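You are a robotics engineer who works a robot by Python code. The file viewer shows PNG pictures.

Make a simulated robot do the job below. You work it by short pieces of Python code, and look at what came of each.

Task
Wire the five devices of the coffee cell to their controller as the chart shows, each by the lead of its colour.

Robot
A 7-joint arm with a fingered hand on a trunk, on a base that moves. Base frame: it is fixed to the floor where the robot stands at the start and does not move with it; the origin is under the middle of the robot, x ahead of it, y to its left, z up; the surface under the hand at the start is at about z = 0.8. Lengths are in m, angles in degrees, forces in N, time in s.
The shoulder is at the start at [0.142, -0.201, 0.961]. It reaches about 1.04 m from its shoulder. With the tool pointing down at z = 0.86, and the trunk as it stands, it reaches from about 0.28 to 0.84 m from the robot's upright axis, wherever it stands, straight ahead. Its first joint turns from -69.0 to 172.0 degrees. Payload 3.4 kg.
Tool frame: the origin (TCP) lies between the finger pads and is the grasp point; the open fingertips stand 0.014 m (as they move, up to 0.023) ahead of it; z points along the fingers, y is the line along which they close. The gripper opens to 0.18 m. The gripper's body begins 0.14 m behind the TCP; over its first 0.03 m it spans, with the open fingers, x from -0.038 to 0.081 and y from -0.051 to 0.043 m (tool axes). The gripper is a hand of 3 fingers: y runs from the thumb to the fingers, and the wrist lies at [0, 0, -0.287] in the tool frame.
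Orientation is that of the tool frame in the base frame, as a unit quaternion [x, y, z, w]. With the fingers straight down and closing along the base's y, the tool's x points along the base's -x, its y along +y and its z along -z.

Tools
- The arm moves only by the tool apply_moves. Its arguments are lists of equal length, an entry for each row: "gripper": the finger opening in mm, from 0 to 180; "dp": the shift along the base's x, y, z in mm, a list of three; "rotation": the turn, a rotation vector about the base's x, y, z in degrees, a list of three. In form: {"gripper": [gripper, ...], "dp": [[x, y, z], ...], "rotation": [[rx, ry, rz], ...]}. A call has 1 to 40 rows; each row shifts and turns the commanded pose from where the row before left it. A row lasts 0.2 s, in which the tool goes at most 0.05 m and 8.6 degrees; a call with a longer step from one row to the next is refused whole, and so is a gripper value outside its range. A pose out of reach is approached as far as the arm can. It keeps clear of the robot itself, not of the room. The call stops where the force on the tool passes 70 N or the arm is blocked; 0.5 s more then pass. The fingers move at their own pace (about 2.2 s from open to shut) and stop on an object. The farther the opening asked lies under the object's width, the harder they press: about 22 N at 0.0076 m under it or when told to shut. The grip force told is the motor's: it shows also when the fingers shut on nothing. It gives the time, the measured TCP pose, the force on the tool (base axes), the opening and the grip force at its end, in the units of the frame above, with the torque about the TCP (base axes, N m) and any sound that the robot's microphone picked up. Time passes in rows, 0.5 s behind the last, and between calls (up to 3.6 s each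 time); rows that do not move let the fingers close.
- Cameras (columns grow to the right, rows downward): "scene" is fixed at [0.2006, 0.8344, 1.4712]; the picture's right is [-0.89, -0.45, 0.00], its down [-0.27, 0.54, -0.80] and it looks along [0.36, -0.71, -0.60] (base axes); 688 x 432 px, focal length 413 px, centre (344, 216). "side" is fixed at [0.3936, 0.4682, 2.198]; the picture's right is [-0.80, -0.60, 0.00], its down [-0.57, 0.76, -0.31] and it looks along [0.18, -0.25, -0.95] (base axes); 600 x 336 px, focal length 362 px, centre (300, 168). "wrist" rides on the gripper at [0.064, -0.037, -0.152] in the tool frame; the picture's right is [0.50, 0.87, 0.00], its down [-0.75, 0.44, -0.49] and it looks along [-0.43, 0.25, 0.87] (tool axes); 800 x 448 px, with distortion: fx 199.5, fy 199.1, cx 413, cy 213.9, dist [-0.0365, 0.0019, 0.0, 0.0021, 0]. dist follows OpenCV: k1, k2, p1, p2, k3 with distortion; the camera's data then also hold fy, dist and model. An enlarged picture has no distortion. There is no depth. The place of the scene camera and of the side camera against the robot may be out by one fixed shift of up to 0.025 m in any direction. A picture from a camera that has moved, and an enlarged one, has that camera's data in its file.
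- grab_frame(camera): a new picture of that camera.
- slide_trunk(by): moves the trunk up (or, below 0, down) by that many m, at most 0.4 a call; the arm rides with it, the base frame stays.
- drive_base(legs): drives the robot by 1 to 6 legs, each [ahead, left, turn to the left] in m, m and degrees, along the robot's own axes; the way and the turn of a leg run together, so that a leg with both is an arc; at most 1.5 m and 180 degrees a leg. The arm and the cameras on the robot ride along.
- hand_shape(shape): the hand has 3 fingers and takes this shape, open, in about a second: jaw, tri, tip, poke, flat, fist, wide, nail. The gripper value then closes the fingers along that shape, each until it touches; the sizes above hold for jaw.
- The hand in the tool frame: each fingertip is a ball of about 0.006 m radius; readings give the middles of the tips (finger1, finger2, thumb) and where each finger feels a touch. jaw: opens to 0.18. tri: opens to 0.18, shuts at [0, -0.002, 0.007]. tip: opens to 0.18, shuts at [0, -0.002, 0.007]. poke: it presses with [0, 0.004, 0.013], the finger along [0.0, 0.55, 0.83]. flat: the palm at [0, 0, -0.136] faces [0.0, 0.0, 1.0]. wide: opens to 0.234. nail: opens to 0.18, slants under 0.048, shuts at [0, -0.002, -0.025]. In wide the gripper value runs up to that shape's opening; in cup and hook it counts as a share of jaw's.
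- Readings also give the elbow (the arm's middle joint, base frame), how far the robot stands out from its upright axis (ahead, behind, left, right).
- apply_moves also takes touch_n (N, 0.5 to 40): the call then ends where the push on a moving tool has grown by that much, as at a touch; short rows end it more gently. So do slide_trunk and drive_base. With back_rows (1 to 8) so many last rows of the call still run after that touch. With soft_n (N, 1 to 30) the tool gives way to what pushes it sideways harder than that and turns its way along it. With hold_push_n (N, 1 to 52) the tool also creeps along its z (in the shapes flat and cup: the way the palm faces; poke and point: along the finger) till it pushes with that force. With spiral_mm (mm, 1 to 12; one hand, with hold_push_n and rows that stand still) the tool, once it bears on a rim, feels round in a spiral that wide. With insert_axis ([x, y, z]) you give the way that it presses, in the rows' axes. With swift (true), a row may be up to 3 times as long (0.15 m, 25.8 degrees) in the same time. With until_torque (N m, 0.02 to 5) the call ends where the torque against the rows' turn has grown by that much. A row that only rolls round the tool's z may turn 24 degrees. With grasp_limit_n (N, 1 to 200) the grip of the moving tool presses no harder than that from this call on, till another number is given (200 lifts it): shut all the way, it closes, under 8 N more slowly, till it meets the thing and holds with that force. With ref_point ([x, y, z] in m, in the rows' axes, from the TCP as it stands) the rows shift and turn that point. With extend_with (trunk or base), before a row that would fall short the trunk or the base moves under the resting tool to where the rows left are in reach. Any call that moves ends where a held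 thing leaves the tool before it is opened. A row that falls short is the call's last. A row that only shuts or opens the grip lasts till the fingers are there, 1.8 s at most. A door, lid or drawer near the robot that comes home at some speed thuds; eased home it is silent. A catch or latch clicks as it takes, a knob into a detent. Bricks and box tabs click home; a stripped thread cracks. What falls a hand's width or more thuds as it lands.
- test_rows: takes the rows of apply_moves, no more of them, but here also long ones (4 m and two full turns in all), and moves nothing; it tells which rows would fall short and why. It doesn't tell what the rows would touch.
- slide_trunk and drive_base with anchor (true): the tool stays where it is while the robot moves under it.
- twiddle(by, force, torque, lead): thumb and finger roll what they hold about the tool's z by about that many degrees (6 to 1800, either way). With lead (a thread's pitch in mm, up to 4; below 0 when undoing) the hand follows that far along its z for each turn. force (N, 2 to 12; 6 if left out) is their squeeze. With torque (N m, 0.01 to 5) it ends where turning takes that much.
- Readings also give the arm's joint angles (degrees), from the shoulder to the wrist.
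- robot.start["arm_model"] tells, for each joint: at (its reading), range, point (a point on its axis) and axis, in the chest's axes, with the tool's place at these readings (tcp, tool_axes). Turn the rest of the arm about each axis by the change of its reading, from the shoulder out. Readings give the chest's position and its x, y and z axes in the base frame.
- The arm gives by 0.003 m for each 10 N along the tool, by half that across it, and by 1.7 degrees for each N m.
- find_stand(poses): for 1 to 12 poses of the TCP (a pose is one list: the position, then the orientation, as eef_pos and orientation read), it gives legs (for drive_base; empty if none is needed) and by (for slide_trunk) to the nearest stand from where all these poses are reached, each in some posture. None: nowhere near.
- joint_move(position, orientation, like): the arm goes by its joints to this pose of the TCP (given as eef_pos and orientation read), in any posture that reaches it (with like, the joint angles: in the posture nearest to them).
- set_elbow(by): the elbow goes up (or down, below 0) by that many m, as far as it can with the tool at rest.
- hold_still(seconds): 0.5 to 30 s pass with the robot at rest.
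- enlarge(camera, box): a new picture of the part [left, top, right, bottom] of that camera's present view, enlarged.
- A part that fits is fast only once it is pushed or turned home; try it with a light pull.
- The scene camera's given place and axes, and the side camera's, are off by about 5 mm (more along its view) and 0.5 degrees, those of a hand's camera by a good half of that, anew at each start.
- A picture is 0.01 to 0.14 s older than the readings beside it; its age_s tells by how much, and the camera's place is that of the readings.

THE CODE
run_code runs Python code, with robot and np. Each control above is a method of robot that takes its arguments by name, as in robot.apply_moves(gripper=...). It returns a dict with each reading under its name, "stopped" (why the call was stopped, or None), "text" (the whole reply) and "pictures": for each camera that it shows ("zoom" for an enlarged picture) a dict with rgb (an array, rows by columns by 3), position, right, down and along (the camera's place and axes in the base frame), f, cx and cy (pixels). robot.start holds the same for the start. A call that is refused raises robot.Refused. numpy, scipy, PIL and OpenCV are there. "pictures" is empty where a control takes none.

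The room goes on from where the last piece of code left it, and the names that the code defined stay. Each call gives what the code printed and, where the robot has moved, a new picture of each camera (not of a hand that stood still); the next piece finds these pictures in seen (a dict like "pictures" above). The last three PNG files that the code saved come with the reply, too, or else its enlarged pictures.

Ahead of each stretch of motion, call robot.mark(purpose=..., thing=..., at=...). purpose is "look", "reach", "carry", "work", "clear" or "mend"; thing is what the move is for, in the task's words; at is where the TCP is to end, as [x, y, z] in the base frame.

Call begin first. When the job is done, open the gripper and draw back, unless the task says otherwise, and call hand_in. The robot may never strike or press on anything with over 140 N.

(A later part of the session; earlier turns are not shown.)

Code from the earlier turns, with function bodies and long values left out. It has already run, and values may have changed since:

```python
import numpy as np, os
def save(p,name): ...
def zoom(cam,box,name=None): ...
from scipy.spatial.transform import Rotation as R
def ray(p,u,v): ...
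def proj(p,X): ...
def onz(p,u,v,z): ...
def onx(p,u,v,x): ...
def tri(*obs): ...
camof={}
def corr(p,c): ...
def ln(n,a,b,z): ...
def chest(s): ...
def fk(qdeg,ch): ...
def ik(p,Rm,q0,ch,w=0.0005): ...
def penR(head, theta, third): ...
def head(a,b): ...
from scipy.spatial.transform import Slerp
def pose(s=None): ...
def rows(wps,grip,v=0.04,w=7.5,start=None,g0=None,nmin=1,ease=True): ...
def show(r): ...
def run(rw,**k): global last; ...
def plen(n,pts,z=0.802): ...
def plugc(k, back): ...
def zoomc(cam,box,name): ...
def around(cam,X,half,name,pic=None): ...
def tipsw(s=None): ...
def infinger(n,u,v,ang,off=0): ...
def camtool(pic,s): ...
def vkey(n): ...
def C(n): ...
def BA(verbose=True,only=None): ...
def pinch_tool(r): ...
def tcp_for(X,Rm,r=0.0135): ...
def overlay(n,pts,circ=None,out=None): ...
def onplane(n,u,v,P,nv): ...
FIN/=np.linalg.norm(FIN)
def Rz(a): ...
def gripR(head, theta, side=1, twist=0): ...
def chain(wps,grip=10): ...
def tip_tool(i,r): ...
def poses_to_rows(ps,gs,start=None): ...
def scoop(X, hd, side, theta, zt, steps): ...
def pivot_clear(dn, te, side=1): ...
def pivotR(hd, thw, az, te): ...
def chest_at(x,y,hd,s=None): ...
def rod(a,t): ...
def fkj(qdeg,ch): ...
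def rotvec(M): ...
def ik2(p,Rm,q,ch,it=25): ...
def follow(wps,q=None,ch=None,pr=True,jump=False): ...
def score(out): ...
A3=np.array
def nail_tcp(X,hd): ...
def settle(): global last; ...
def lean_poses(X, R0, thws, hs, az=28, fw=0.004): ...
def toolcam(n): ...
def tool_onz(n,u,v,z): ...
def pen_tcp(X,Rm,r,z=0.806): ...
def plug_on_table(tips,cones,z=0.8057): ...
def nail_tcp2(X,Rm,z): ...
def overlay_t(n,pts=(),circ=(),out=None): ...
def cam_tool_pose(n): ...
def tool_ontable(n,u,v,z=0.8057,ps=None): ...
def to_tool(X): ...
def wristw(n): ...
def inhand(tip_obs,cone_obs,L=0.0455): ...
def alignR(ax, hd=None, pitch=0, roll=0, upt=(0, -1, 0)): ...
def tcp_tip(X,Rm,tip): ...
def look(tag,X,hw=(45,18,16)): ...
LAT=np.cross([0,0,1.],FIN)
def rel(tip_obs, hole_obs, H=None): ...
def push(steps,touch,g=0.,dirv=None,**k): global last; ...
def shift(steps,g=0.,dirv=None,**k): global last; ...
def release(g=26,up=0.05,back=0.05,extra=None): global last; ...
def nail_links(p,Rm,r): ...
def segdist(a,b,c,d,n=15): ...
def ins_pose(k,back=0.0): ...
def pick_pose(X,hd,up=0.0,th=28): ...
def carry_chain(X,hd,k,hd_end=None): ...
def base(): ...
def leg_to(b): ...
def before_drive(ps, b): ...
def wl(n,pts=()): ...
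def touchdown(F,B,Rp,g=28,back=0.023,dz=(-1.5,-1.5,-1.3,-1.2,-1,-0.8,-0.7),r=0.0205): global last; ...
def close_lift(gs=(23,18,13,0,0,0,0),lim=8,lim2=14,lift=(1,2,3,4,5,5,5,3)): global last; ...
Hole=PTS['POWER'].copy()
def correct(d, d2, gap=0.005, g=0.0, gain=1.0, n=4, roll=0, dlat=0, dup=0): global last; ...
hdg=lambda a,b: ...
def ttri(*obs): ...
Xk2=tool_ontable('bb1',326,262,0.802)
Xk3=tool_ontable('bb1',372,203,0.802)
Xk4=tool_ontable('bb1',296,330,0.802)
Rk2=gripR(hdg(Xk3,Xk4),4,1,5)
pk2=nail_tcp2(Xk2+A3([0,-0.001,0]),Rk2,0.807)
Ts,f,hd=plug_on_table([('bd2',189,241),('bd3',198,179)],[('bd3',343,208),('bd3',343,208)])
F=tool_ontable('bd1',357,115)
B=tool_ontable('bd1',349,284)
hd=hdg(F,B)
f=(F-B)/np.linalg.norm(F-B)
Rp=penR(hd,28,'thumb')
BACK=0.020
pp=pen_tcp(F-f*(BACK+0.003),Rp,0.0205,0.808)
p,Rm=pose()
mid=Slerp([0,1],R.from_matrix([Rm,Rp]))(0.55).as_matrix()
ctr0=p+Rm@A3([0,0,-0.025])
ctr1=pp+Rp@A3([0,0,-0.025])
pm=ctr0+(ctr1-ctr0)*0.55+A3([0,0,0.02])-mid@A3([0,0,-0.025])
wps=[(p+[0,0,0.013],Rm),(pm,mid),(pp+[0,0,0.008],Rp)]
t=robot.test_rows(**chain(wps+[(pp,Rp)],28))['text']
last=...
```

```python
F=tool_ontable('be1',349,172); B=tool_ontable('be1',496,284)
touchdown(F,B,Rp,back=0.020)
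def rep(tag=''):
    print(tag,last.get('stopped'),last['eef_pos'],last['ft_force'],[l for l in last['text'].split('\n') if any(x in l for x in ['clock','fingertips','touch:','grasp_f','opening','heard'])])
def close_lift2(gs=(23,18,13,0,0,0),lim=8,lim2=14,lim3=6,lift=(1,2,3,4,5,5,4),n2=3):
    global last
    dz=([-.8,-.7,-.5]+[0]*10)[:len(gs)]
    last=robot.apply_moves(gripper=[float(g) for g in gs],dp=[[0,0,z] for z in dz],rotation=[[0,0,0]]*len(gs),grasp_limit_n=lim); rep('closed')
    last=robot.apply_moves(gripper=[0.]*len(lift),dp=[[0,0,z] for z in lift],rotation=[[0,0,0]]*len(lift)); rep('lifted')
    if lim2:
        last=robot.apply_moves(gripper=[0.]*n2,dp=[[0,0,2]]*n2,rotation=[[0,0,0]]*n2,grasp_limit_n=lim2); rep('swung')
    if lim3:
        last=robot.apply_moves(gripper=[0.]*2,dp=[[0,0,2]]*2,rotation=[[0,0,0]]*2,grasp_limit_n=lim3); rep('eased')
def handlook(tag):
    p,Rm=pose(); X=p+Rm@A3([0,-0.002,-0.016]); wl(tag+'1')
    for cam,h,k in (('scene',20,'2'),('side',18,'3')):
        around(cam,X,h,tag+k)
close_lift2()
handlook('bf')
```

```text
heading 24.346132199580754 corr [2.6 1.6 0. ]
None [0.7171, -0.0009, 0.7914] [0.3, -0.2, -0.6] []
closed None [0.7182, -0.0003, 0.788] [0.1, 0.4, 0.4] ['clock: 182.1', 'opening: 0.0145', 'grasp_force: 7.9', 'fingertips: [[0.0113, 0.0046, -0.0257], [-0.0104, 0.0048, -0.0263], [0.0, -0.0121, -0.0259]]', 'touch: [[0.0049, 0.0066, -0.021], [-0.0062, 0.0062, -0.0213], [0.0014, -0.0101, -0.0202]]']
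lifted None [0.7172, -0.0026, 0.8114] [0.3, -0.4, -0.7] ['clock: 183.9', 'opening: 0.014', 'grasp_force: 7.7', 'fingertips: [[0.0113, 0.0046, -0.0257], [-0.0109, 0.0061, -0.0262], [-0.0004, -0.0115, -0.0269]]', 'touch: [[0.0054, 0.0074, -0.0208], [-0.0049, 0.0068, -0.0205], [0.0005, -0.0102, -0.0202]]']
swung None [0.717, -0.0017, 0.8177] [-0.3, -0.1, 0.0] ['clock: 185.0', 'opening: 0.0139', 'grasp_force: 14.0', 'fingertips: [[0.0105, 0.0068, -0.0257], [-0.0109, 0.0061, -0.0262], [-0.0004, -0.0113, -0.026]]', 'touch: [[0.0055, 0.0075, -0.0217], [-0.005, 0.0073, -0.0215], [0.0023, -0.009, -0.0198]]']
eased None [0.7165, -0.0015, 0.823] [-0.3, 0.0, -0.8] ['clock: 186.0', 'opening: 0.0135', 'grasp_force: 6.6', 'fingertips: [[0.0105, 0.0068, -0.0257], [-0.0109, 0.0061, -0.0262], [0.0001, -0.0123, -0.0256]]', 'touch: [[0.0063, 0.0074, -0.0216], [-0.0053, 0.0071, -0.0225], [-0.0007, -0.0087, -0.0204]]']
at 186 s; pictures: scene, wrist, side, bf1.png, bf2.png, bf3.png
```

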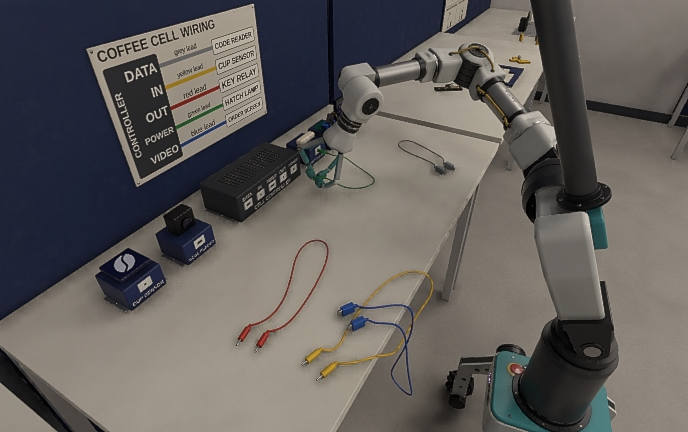

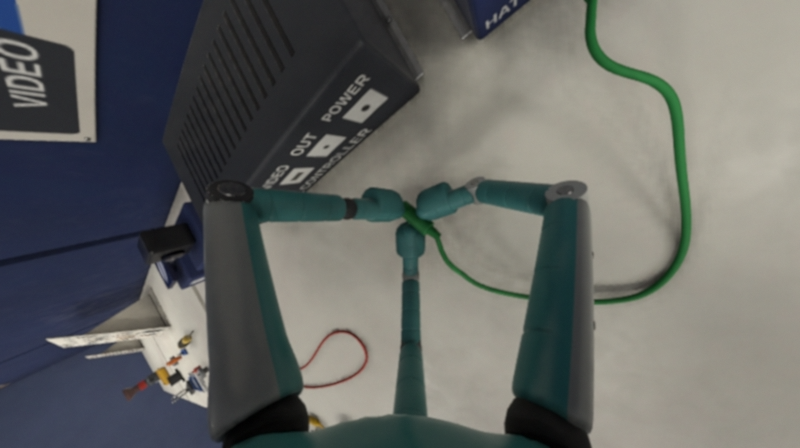

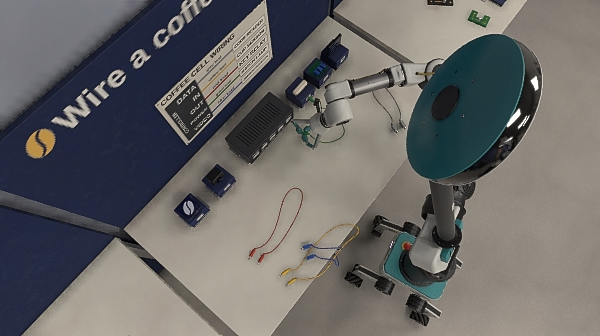

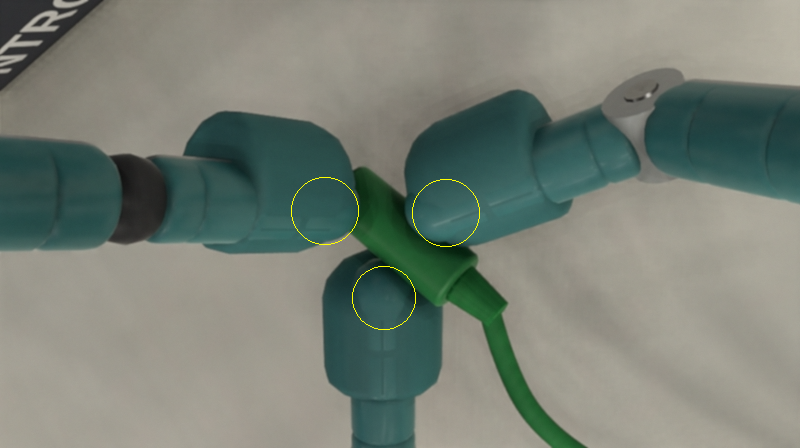

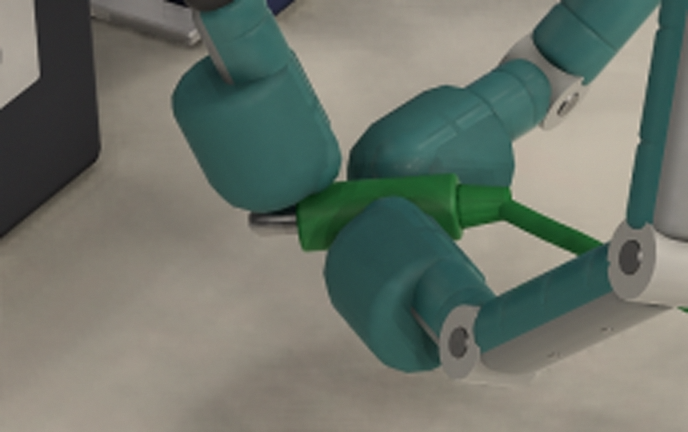

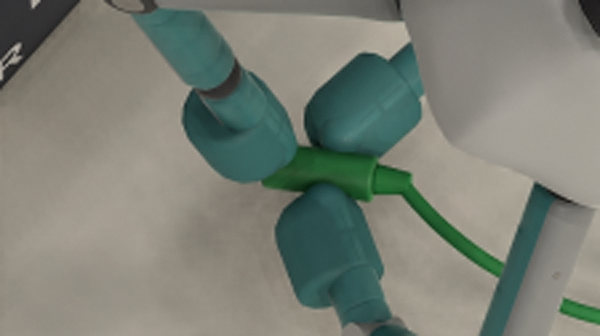

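```python
p,Rm=pose()
Rp=penR(2,28,'thumb'); Xs=Hole-FIN*0.095
pp=pen_tcp(Xs,Rp,0.0205,0.808)
wps=[(pp+[0,0,0.004],Rp)]
t=robot.test_rows(**chain(wps+[(pp,Rp)],0))['text'];print(t,pp)
if 'every row' in t:
    robot.mark(purpose='mend',thing='green plug, regrip farther back',at=list(pp))
    last=robot.apply_moves(**rows(wps,0,v=0.01,w=5)); rep()
    last=robot.apply_moves(gripper=[0.]*5,dp=[[0,0,-1.3]]*5,rotation=[[0,0,0]]*5,touch_n=2); rep()
    last=robot.apply_moves(gripper=[18.,24.,28.,28.],dp=[[0,0,0.5],[0,0,1],[0,0,1.5],[0,0,0]],rotation=[[0,0,0]]*4,grasp_limit_n=200); rep()
    wl('bg1')
```

```text
every row is in reach
fingertips at the last pose, as now bent (base frame): [[0.704, -0.023, 0.811], [0.703, -0.001, 0.811], [0.72, -0.011, 0.818]] [ 0.7206 -0.011   0.7909]
 None [0.7205, -0.0117, 0.793] [-0.6, 0.0, -0.4] ['clock: 188.0', 'opening: 0.0143', 'grasp_force: 6.2', 'fingertips: [[0.0105, 0.0048, -0.0259], [-0.0101, 0.0063, -0.0266], [-0.0001, -0.0123, -0.0257]]', 'touch: [[0.0064, 0.0059, -0.0228], [-0.0053, 0.0061, -0.0219], [0.0022, -0.0105, -0.0202]]']
 None [0.7209, -0.0114, 0.7879] [0.6, 1.1, 1.2] ['clock: 189.5', 'opening: 0.0134', 'grasp_force: 6.1', 'fingertips: [[0.0105, 0.0048, -0.0259], [-0.011, 0.0048, -0.0255], [-0.0001, -0.0123, -0.0257]]', 'touch: [[0.0055, 0.0064, -0.0231], [-0.0059, 0.0062, -0.0214], [0.0008, -0.01, -0.021]]']
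 None [0.7207, -0.0104, 0.7926] [-0.9, -0.7, 0.2] ['clock: 191.2', 'opening: 0.0279', 'grasp_force: 0.1', 'fingertips: [[0.0182, 0.01, -0.0242], [-0.0184, 0.0109, -0.0246], [0.0002, -0.0196, -0.0246]]']
at 191 s; pictures: scene, wrist, side, bg1.png
```

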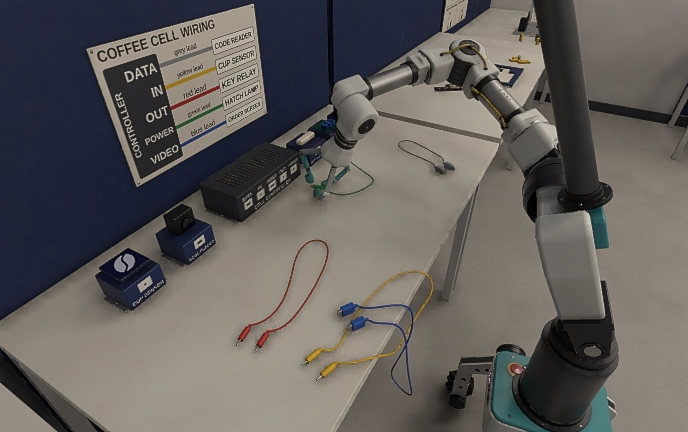

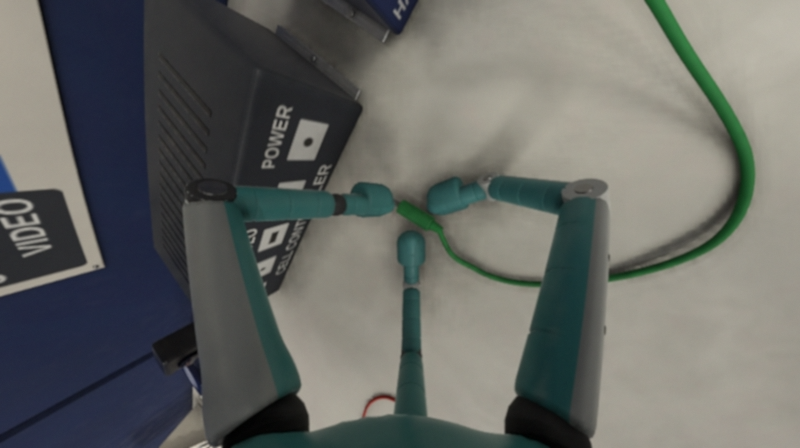

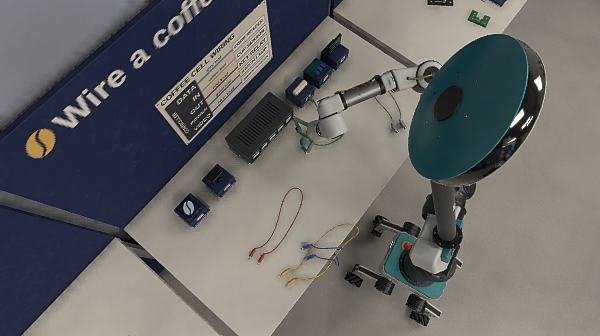

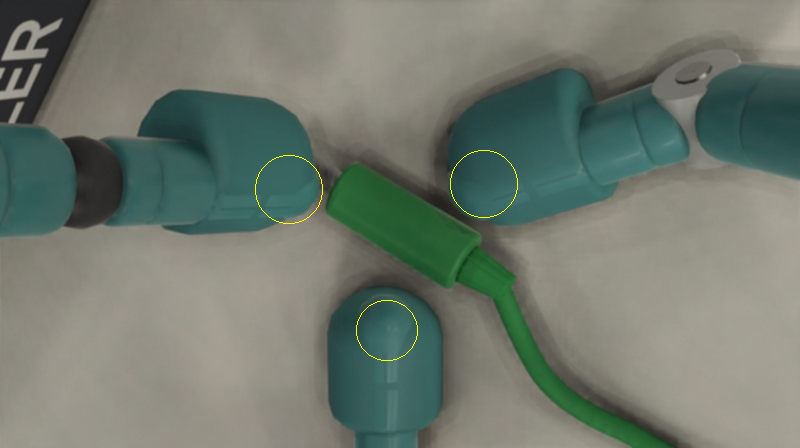

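```python
F=tool_ontable('bg1',343,185); B=tool_ontable('bg1',507,290)
def touchdown2(F,B,g=28,back=0.023,lean=28,r=0.0205,ztd=0.7900,n=3):
    # small correction in heading and xy on the way down, then a touch on the table
    global last,Rp
    f=F-B; f[2]=0; f/=np.linalg.norm(f); hd=np.degrees(np.arctan2(f[1],f[0])); Rp=penR(hd,lean,'thumb')
    tgt=pen_tcp(F-f*(back+0.003),Rp,r,0.808); p,Rm=pose(); d=(tgt-p)*1000; rv=R.from_matrix(Rp@Rm.T).as_rotvec(degrees=True)
    h=max((p[2]-ztd)*1000-1.5,0.3)
    print('heading',round(hd,1),'corr',d.round(1),rv.round(1))
    dp=[[d[0]/n,d[1]/n,-h/n]]*n+[[0,0,-1.]]*4; ro=[list(rv/n)]*n+[[0,0,0]]*4
    last=robot.apply_moves(gripper=[float(g)]*len(dp),dp=dp,rotation=ro,touch_n=2.5); rep('down')
touchdown2(F,B)
wl('bh1')
```

```text
heading 8.4 corr [-2.1  0.5 -1.7] [ 0.2 -0.2  6.4]
down stopped in row 6: the force on the tool changed by as much as was asked; the commanded pose now lies on the row's line, as far along as the tool got [0.7175, -0.01, 0.7908] [-0.3, -0.8, 3.5] ['clock: 192.9', 'opening: 0.0268', 'grasp_force: 0.1', 'fingertips: [[0.0161, 0.01, -0.0254], [-0.017, 0.0103, -0.0246], [0.0002, -0.0196, -0.0246]]', 'touch: [[0.0233, 0.0166, -0.0199], [-0.0231, 0.0186, -0.0204], -]']
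at 193 s; pictures: scene, wrist, side, bh1.png
```

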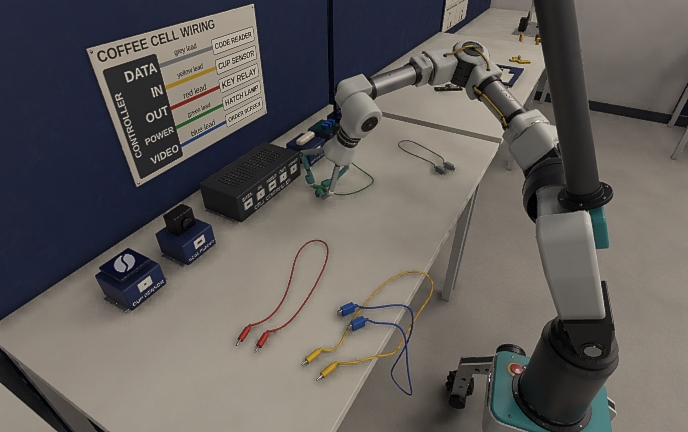

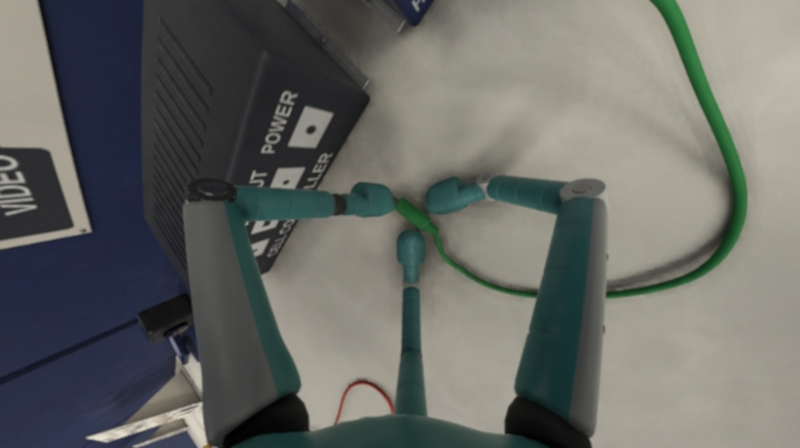

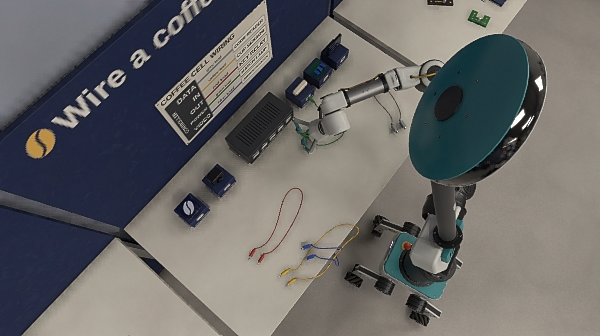

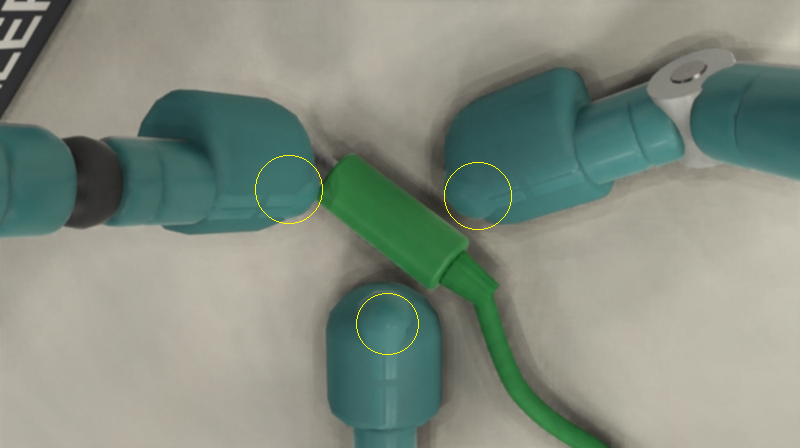

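```python
robot.mark(purpose='carry',thing='green lead, second plug, to POWER',at=list(ins_pose('POWER',0.02)[0]))
close_lift2(n2=4)
handlook('bi')
```

```text
closed None [0.718, -0.0107, 0.789] [0.1, 0.9, 0.6] ['clock: 195.1', 'opening: 0.0151', 'grasp_force: 8.2', 'fingertips: [[0.0108, 0.0033, -0.0256], [-0.0116, 0.0035, -0.0256], [0.0, -0.011, -0.0293]]', 'touch: [[0.0049, 0.0049, -0.0217], [-0.0049, 0.0049, -0.0209], [-0.0004, -0.0088, -0.0224]]']
lifted None [0.7186, -0.0102, 0.8108] [0.2, -0.1, -0.2] ['clock: 197.0', 'opening: 0.0138', 'grasp_force: 8.0', 'fingertips: [[0.0108, 0.0033, -0.0256], [-0.0116, 0.0035, -0.0256], [-0.0004, -0.0103, -0.0277]]', 'touch: [[0.005, 0.0058, -0.021], [-0.0059, 0.0048, -0.021], [-0.0006, -0.0088, -0.0213]]']
swung None [0.7186, -0.0107, 0.8193] [-0.1, -0.2, 0.3] ['clock: 198.4', 'opening: 0.0123', 'grasp_force: 14.2', 'fingertips: [[0.0098, 0.0036, -0.0269], [-0.0116, 0.0035, -0.0256], [0.0002, -0.0074, -0.03]]', 'touch: [[0.005, 0.0054, -0.0223], [-0.0049, 0.0048, -0.022], [0.0, -0.005, -0.0224]]']
eased None [0.7202, -0.0104, 0.8261] [0.7, -0.6, 0.1] ['clock: 199.5', 'opening: 0.0135', 'grasp_force: 6.4', 'fingertips: [[0.0098, 0.0036, -0.0269], [-0.0105, 0.0037, -0.0269], [-0.0001, -0.0109, -0.0283]]', 'touch: [[0.0058, 0.0044, -0.0236], [-0.0062, 0.005, -0.0243], -]']
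at 199 s; pictures: scene, wrist, side, bi1.png, bi2.png, bi3.png
```

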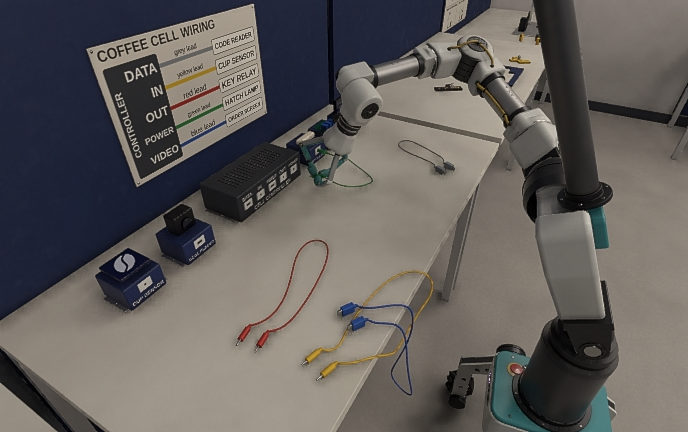

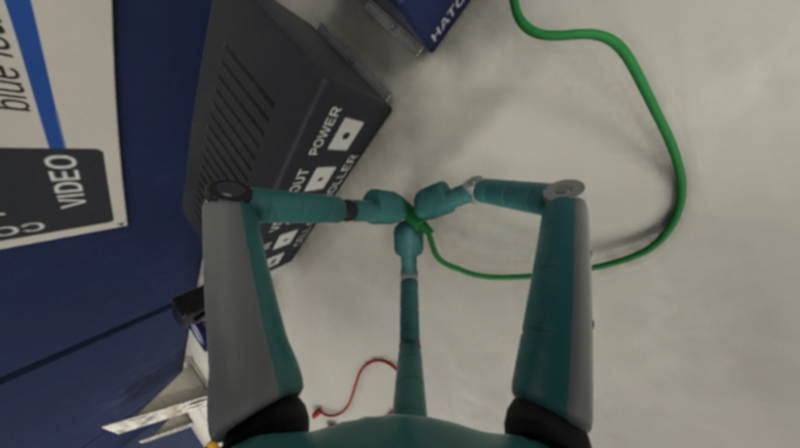

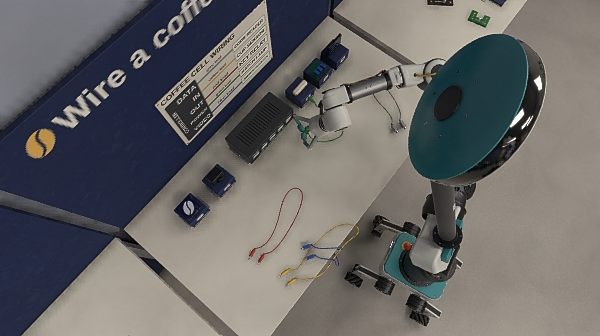

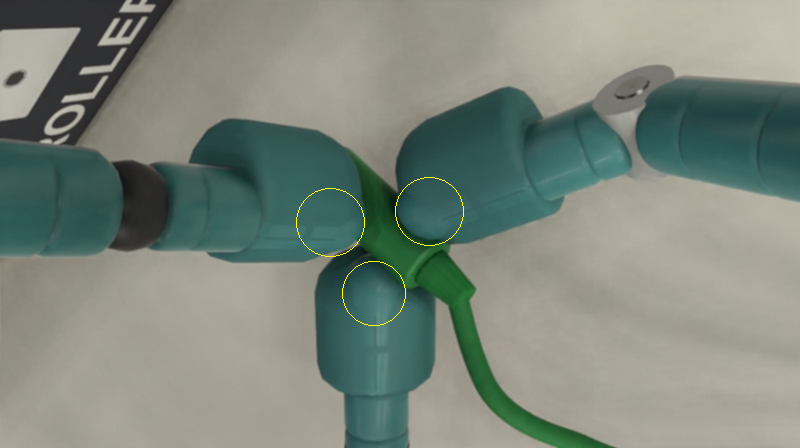

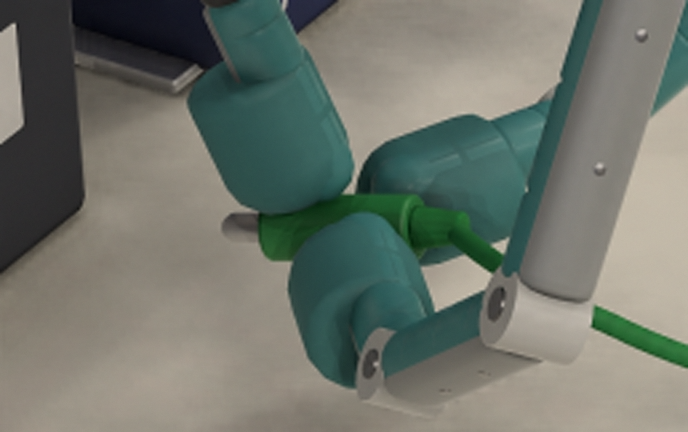

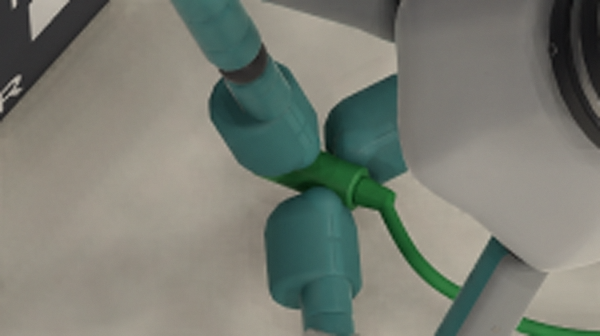

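```python
from scipy.optimize import least_squares
def camq(n,hole=None,H=None):
    q=dict(wristw(n) if camof[n]=='wrist' else C(n))
    if hole and n in hole:
        H=Hole if H is None else H; o,d=ray(q,*hole[n]); q['position']=q['position']+(H-o)-d*((H-o)@d)
    return q
def fitplug(obs,hole=None,a0=None,show=True):
    # obs: (picture,u,v,s) with s the distance behind the tip in mm; s=None means anywhere on the axis
    p,Rm=pose(); rays=[(ray(camq(n,hole),u,v),s) for n,u,v,s in obs]
    a0=Rm@A3([0,-0.7,0.71]) if a0 is None else a0; T0=p+Rm@A3([0,-0.018,0.0])
    def un(x): 
        a=R.from_rotvec(x[3:6]).apply(a0); return T0+x[:3]/1000,a/np.linalg.norm(a)
    def res(x):
        T,a=un(x); r=[]
        for (o,d),s in rays:
            if s is None:
                nn=np.cross(a,d); r.append((T-o)@nn/np.linalg.norm(nn)*1000)
            else:
                X=T-a*s/1000; r+=list(((X-o)-d*((X-o)@d))*1000)
        return np.r_[r,x[3:6]@a0]
    s=least_squares(res,np.zeros(6)); T,a=un(s.x)
    tt=Rm.T@(T-p); at=Rm.T@a
    if show:
        print('tool tip',(tt*1000).round(1),'axis',at.round(3),'theta',round(np.degrees(np.arcsin(at[2])),1),'rms',np.sqrt(np.mean(s.fun**2)).round(2))
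        d=T-Hole; print('in,left,up',(A3([d@FIN,d@LAT,d[2]])*1000).round(1),'yaw',round(np.degrees(np.arctan2(a@LAT,a@FIN)),1),'pitch',round(np.degrees(np.arcsin(a[2])),1))
    return T,a,tt,at
T,a,tt,at=fitplug([('bi2',225,227,0.5),('bi2',413,222,36.4),('bi2',463,226,46),('bi3',358,186,36.4),('bi3',389,201,46),('bi3',300,168,None),('bi1',428,266,36.4),('bi1',462,297,46)])
```

```text
tool tip [ -2.4 -18.9  -2.5] axis [-0.045 -0.777  0.628] theta 38.9 rms 0.24
in,left,up [-60.1   7.4  -1.9] yaw 13.4 pitch -10.8
at 199 s; pictures: none, as the robot has not moved
```

```python
tipg=A3([-0.0024,-0.0186,-0.0005]); axg=A3([-0.045,-0.707,0.707]); Ri=alignR(axg)
p,Rm=pose()
pa=tcp_tip(Hole-FIN*0.022+[0,0,0.001],Ri,tipg); pb=tcp_tip(Hole-FIN*0.013,Ri,tipg)
t=robot.test_rows(**chain([(pa,Ri),(pb,Ri),(pb+FIN*0.03,Ri)],0))['text'];print(t)
if 'every row' in t:
    last=robot.apply_moves(**rows([(pa,Ri)],0,v=0.012,w=6),grasp_limit_n=14); rep()
    last=robot.apply_moves(**rows([(pb,Ri)],0,v=0.004,w=6,start=(pa,Ri),nmin=3),grasp_limit_n=6.5); rep()
    wl('bj1'); around('scene',Hole-FIN*0.025,20,'bj2'); around('side',Hole-FIN*0.025,18,'bj3')
```

```text
every row is in reach
fingertips at the last pose, as now bent (base frame): [[0.776, -0.026, 0.84], [0.778, -0.006, 0.839], [0.786, -0.016, 0.851]]
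 None [0.7592, -0.0161, 0.8253] [-0.7, 0.2, 0.0] ['clock: 201.4', 'opening: 0.0115', 'grasp_force: 13.9', 'fingertips: [[0.011, 0.003, -0.0258], [-0.0104, 0.003, -0.0261], [-0.0001, -0.0066, -0.0292]]', 'touch: [[0.0046, 0.0035, -0.0238], [-0.0054, 0.0024, -0.023], [-0.0004, -0.0071, -0.0232]]']
 stopped in row 5: the held thing left the tool; the commanded pose is now the measured one [0.7653, -0.0177, 0.8238] [0.2, -0.6, 0.3] ['clock: 202.9', 'opening: 0.0151', 'grasp_force: 6.6', 'fingertips: [[0.0093, 0.0026, -0.0269], [-0.0096, 0.0034, -0.0261], [0.0004, -0.0106, -0.0278]]', 'touch: [[0.0062, 0.0054, -0.0267], [-0.0058, 0.0054, -0.0258], -]']
at 205 s; pictures: scene, wrist, side, bj1.png, bj2.png, bj3.png
```

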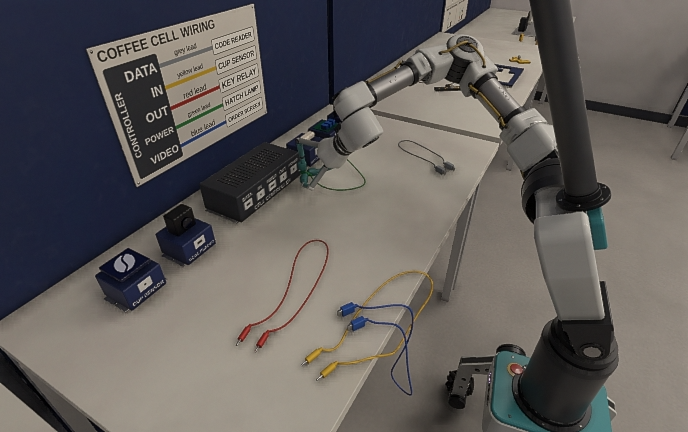

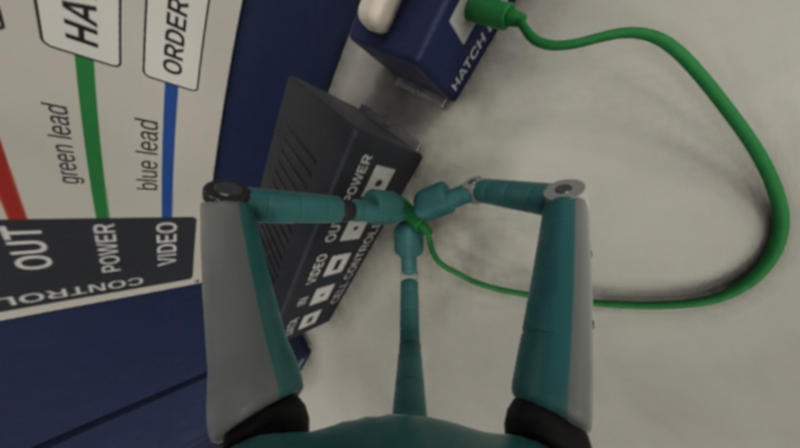

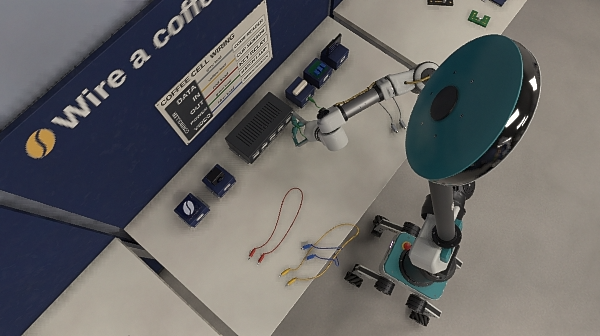

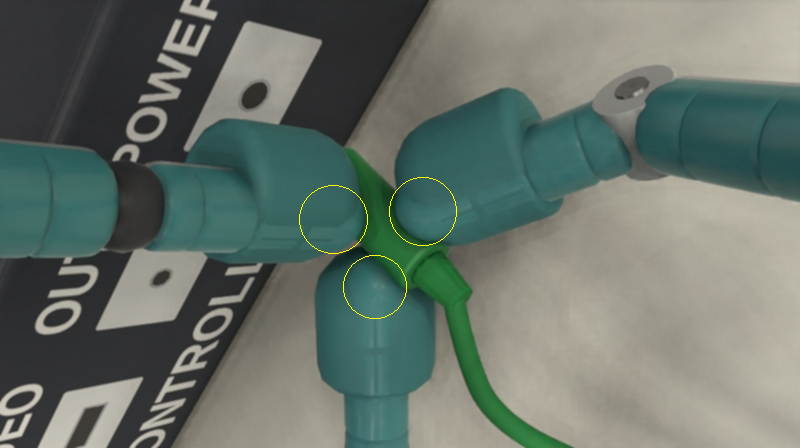

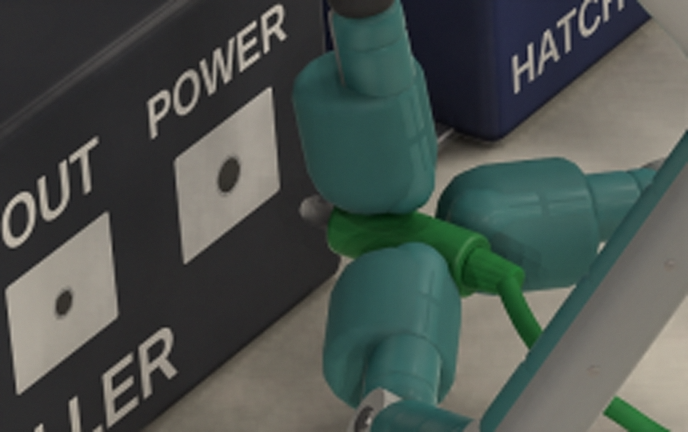

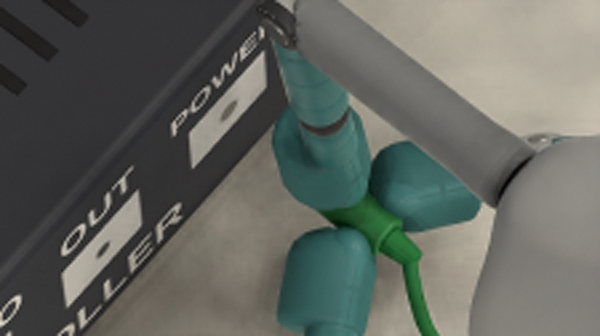

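```python
HO={'bj1':(255,95),'bj2':(229,175),'bj3':(229,110)}
T,a,tt,at=fitplug([('bj2',306,208,0.5),('bj2',472,262,36.4),('bj2',513,283,46),('bj3',386,238,36.4),('bj3',411,259,46),('bj3',340,202,None),('bj1',426,268,36.4),('bj1',459,299,46)],HO)
T,a,tt,at=fitplug([('bj2',306,208,0.5),('bj2',472,262,36.4),('bj2',513,283,46),('bj3',386,238,36.4),('bj3',411,259,46),('bj1',426,268,36.4),('bj1',459,299,46)],HO)
```

```text
tool tip [ -4.5 -18.7  -2.2] axis [-0.034 -0.727  0.686] theta 43.3 rms 0.45
in,left,up [-17.6   1.3  -0.7] yaw -0.8 pitch 1.7
tool tip [ -4.6 -18.7  -2.2] axis [-0.035 -0.727  0.686] theta 43.3 rms 0.46
in,left,up [-17.6   1.4  -0.7] yaw -0.7 pitch 1.7
at 205 s; pictures: none, as the robot has not moved
```

```python
def correct2(T,a,gap=0.004,g=0.,roll=0,dlat=0,dup=0,gain=1.0,v=0.005,n=3,**k):
    global last
    rv=np.cross(a,FIN); rv=rv/max(np.linalg.norm(rv),1e-9)*np.arccos(np.clip(a@FIN,-1,1))*gain+FIN*np.radians(roll)
    p,Rm=pose(); dR=R.from_rotvec(rv).as_matrix()
    pn=(Hole-FIN*gap+LAT*dlat+A3([0,0,dup]))+dR@(p-T)
    print('shift',((pn-p)*1000).round(1),'rot',np.degrees(rv).round(1))
    rw=rows([(pn,dR@Rm)],g,v=v,w=3,nmin=n)
    for key,val in (('gripper',float(g)),('dp',[0,0,0]),('rotation',[0,0,0])): rw[key].append(val)
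    last=robot.apply_moves(**rw,**k); rep()
def holelook(tag,back=0.018,hw=(18,16)):
    wl(tag+'1'); around('scene',Hole-FIN*back,hw[0],tag+'2'); around('side',Hole-FIN*back,hw[1],tag+'3')
correct2(T,a,0.004)
holelook('bk')
```

```text
shift [13.1 -2.   1.1] rot [0.1 1.7 0.7]
 None [0.7777, -0.0199, 0.8245] [-0.1, -0.1, -0.4] ['clock: 208.2', 'opening: 0.0152', 'grasp_force: 5.9', 'fingertips: [[0.0093, 0.0026, -0.0269], [-0.0096, 0.0034, -0.0261], [0.0004, -0.0106, -0.0278]]', 'touch: [[0.0058, 0.005, -0.0265], [-0.0065, 0.0046, -0.0256], -]']
at 210 s; pictures: scene, wrist, side, bk1.png, bk2.png, bk3.png
```

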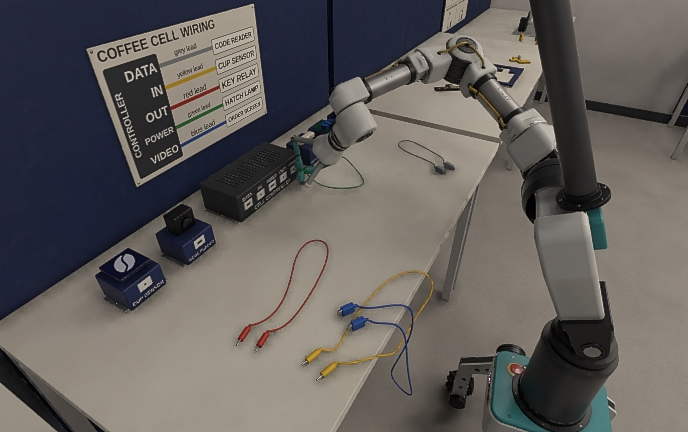

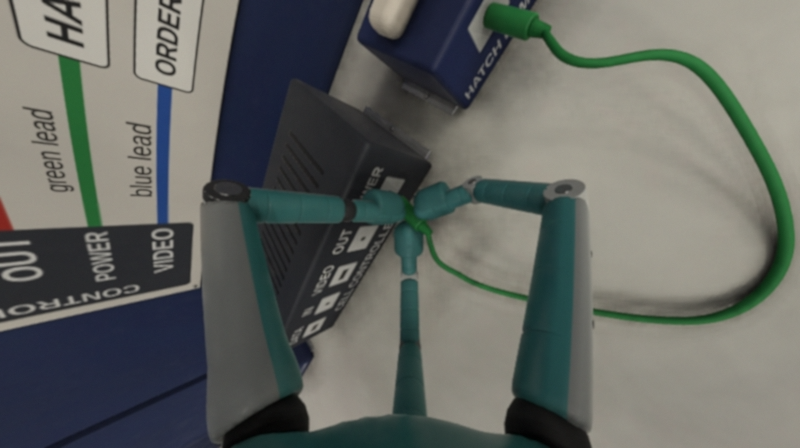

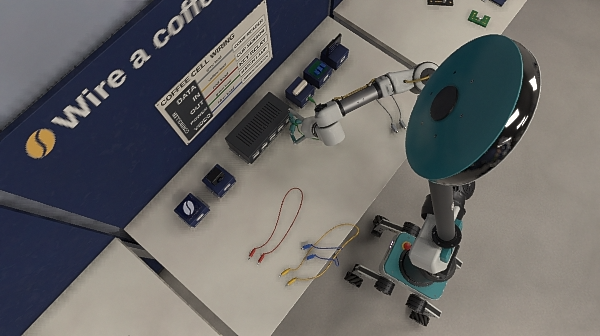

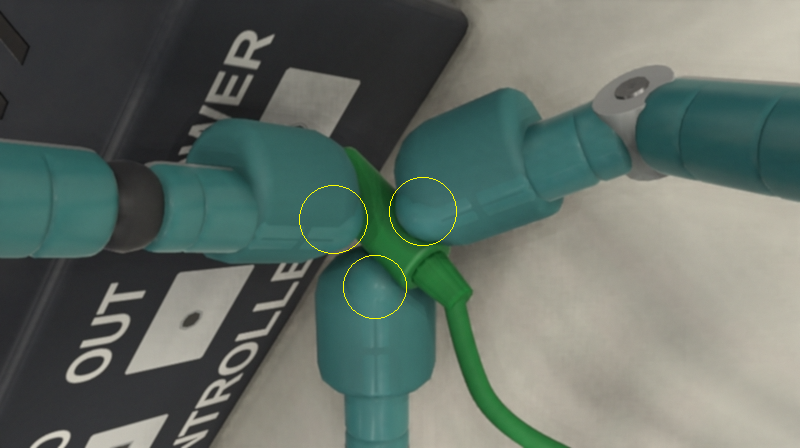

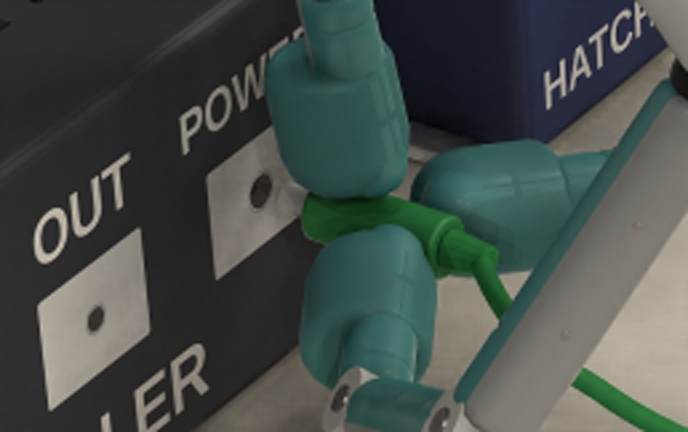

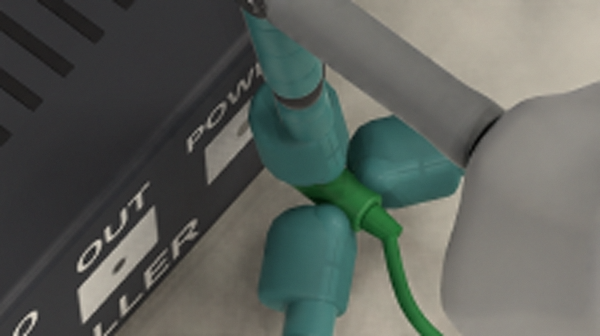

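```python
HO={'bk1':(306,131),'bk2':(261,190),'bk3':(245,128)}
T,a,tt,at=fitplug([('bk2',279,194,0.5),('bk2',446,245,36.4),('bk2',487,265,46),('bk3',367,213,36.4),('bk3',391,235,46),('bk1',426,268,36.4),('bk1',459,299,46)],HO)
T,a,tt,at=fitplug([('bk2',279,194,0.5),('bk2',446,245,36.4),('bk2',487,265,46),('bk3',367,213,36.4),('bk3',391,235,46)],HO)
```

```text
tool tip [ -5.2 -20.1  -2.7] axis [-0.02  -0.711  0.703] theta 44.7 rms 0.68
in,left,up [-4.1  0.5  0.9] yaw -0.7 pitch -1.2
tool tip [ -3.2 -20.1  -0.4] axis [-0.026 -0.735  0.677] theta 42.6 rms 0.32
in,left,up [-2.5 -1.7 -0.7] yaw -0.3 pitch 0.8
at 210 s; pictures: none, as the robot has not moved
```

```python
robot.mark(purpose='work',thing='green plug into POWER',at=list(pose()[0]+FIN*0.014))
push([1.5]*6,2.5); rep()
holelook('bl')
```

```text
moved in,left,up [7.2 1.6 0. ] F [-0.4, 0.2, -0.2] | stopped in row 6: the force on the tool changed by as much as was asked; the commanded pose now lies on the row's line, as far along as the tool got | ['opening: 0.0158', 'grasp_force: 6.5', 'fingertips: [[0.0093, 0.0026, -0.0269], [-0.0099, 0.0048, -0.027], [0.0004, -0.0106, -0.0278]]', 'touch: [[0.005, 0.0054, -0.0254], [-0.0059, 0.0054, -0.0253], -]']
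 stopped in row 6: the force on the tool changed by as much as was asked; the commanded pose now lies on the row's line, as far along as the tool got [0.785, -0.0186, 0.8245] [-0.4, 0.2, -0.2] ['clock: 212.7', 'opening: 0.0158', 'grasp_force: 6.5', 'fingertips: [[0.0093, 0.0026, -0.0269], [-0.0099, 0.0048, -0.027], [0.0004, -0.0106, -0.0278]]', 'touch: [[0.005, 0.0054, -0.0254], [-0.0059, 0.0054, -0.0253], -]']
at 215 s; pictures: scene, wrist, side, bl1.png, bl2.png, bl3.png
```

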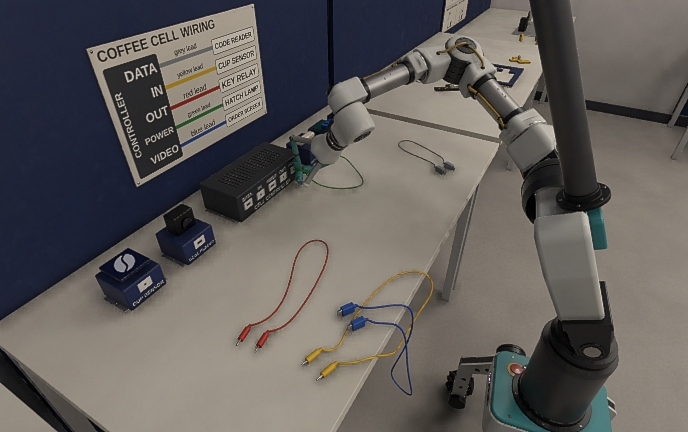

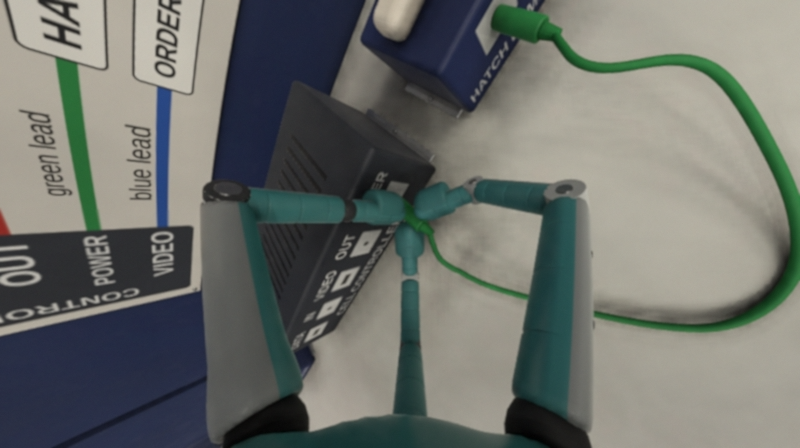

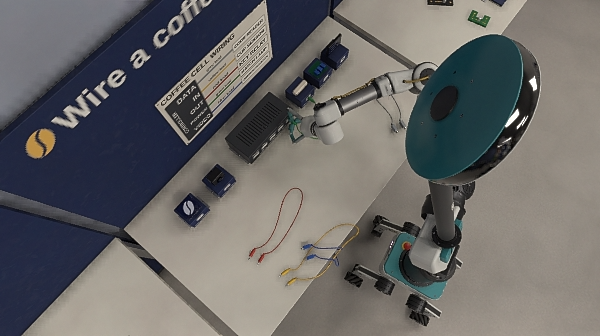

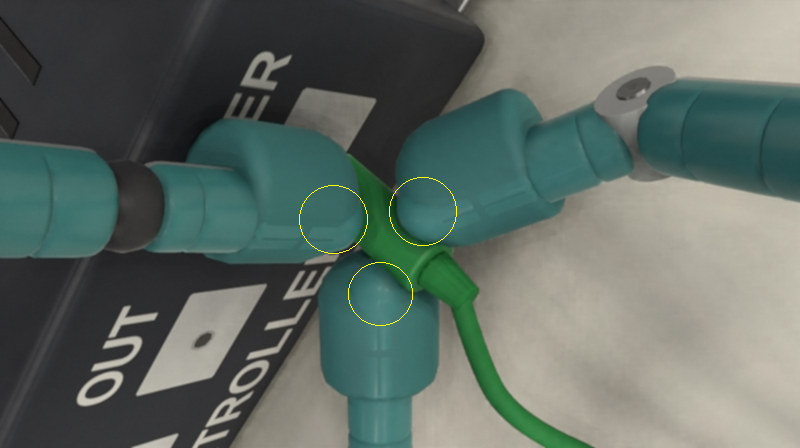

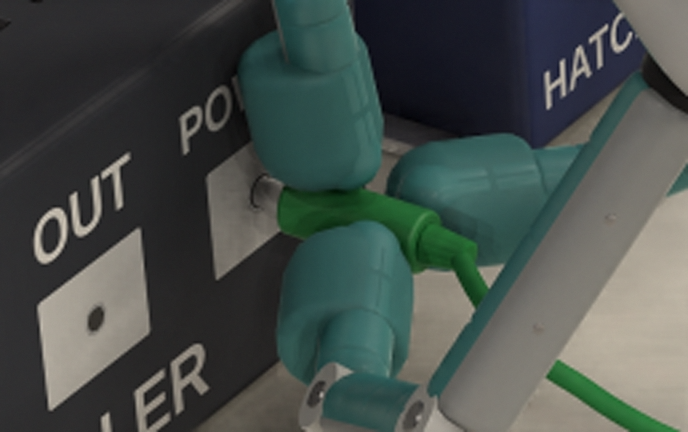

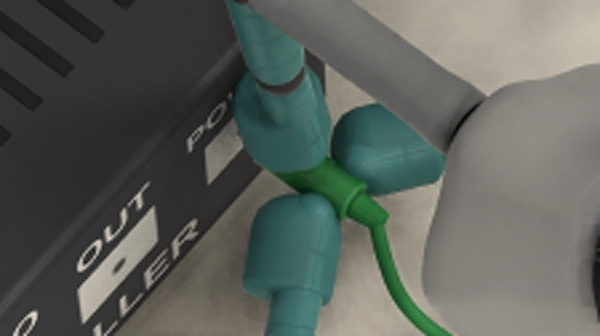

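```python
push([1.2]*4,4,grasp_limit_n=8)
holelook('bm')
```

```text
moved in,left,up [ 0.4 -0.4  0.9] F [-1.5, 0.2, 0.2] | stopped in row 4: the force on the tool changed by as much as was asked; the commanded pose now lies on the row's line, as far along as the tool got | ['opening: 0.0138', 'grasp_force: 8.0', 'fingertips: [[0.0098, 0.0029, -0.0265], [-0.0097, 0.0041, -0.0258], [-0.0005, -0.0098, -0.0276]]', 'touch: [[0.0064, 0.0033, -0.0234], [-0.0062, 0.0048, -0.0242], -]']
at 220 s; pictures: scene, wrist, side, bm1.png, bm2.png, bm3.png
```

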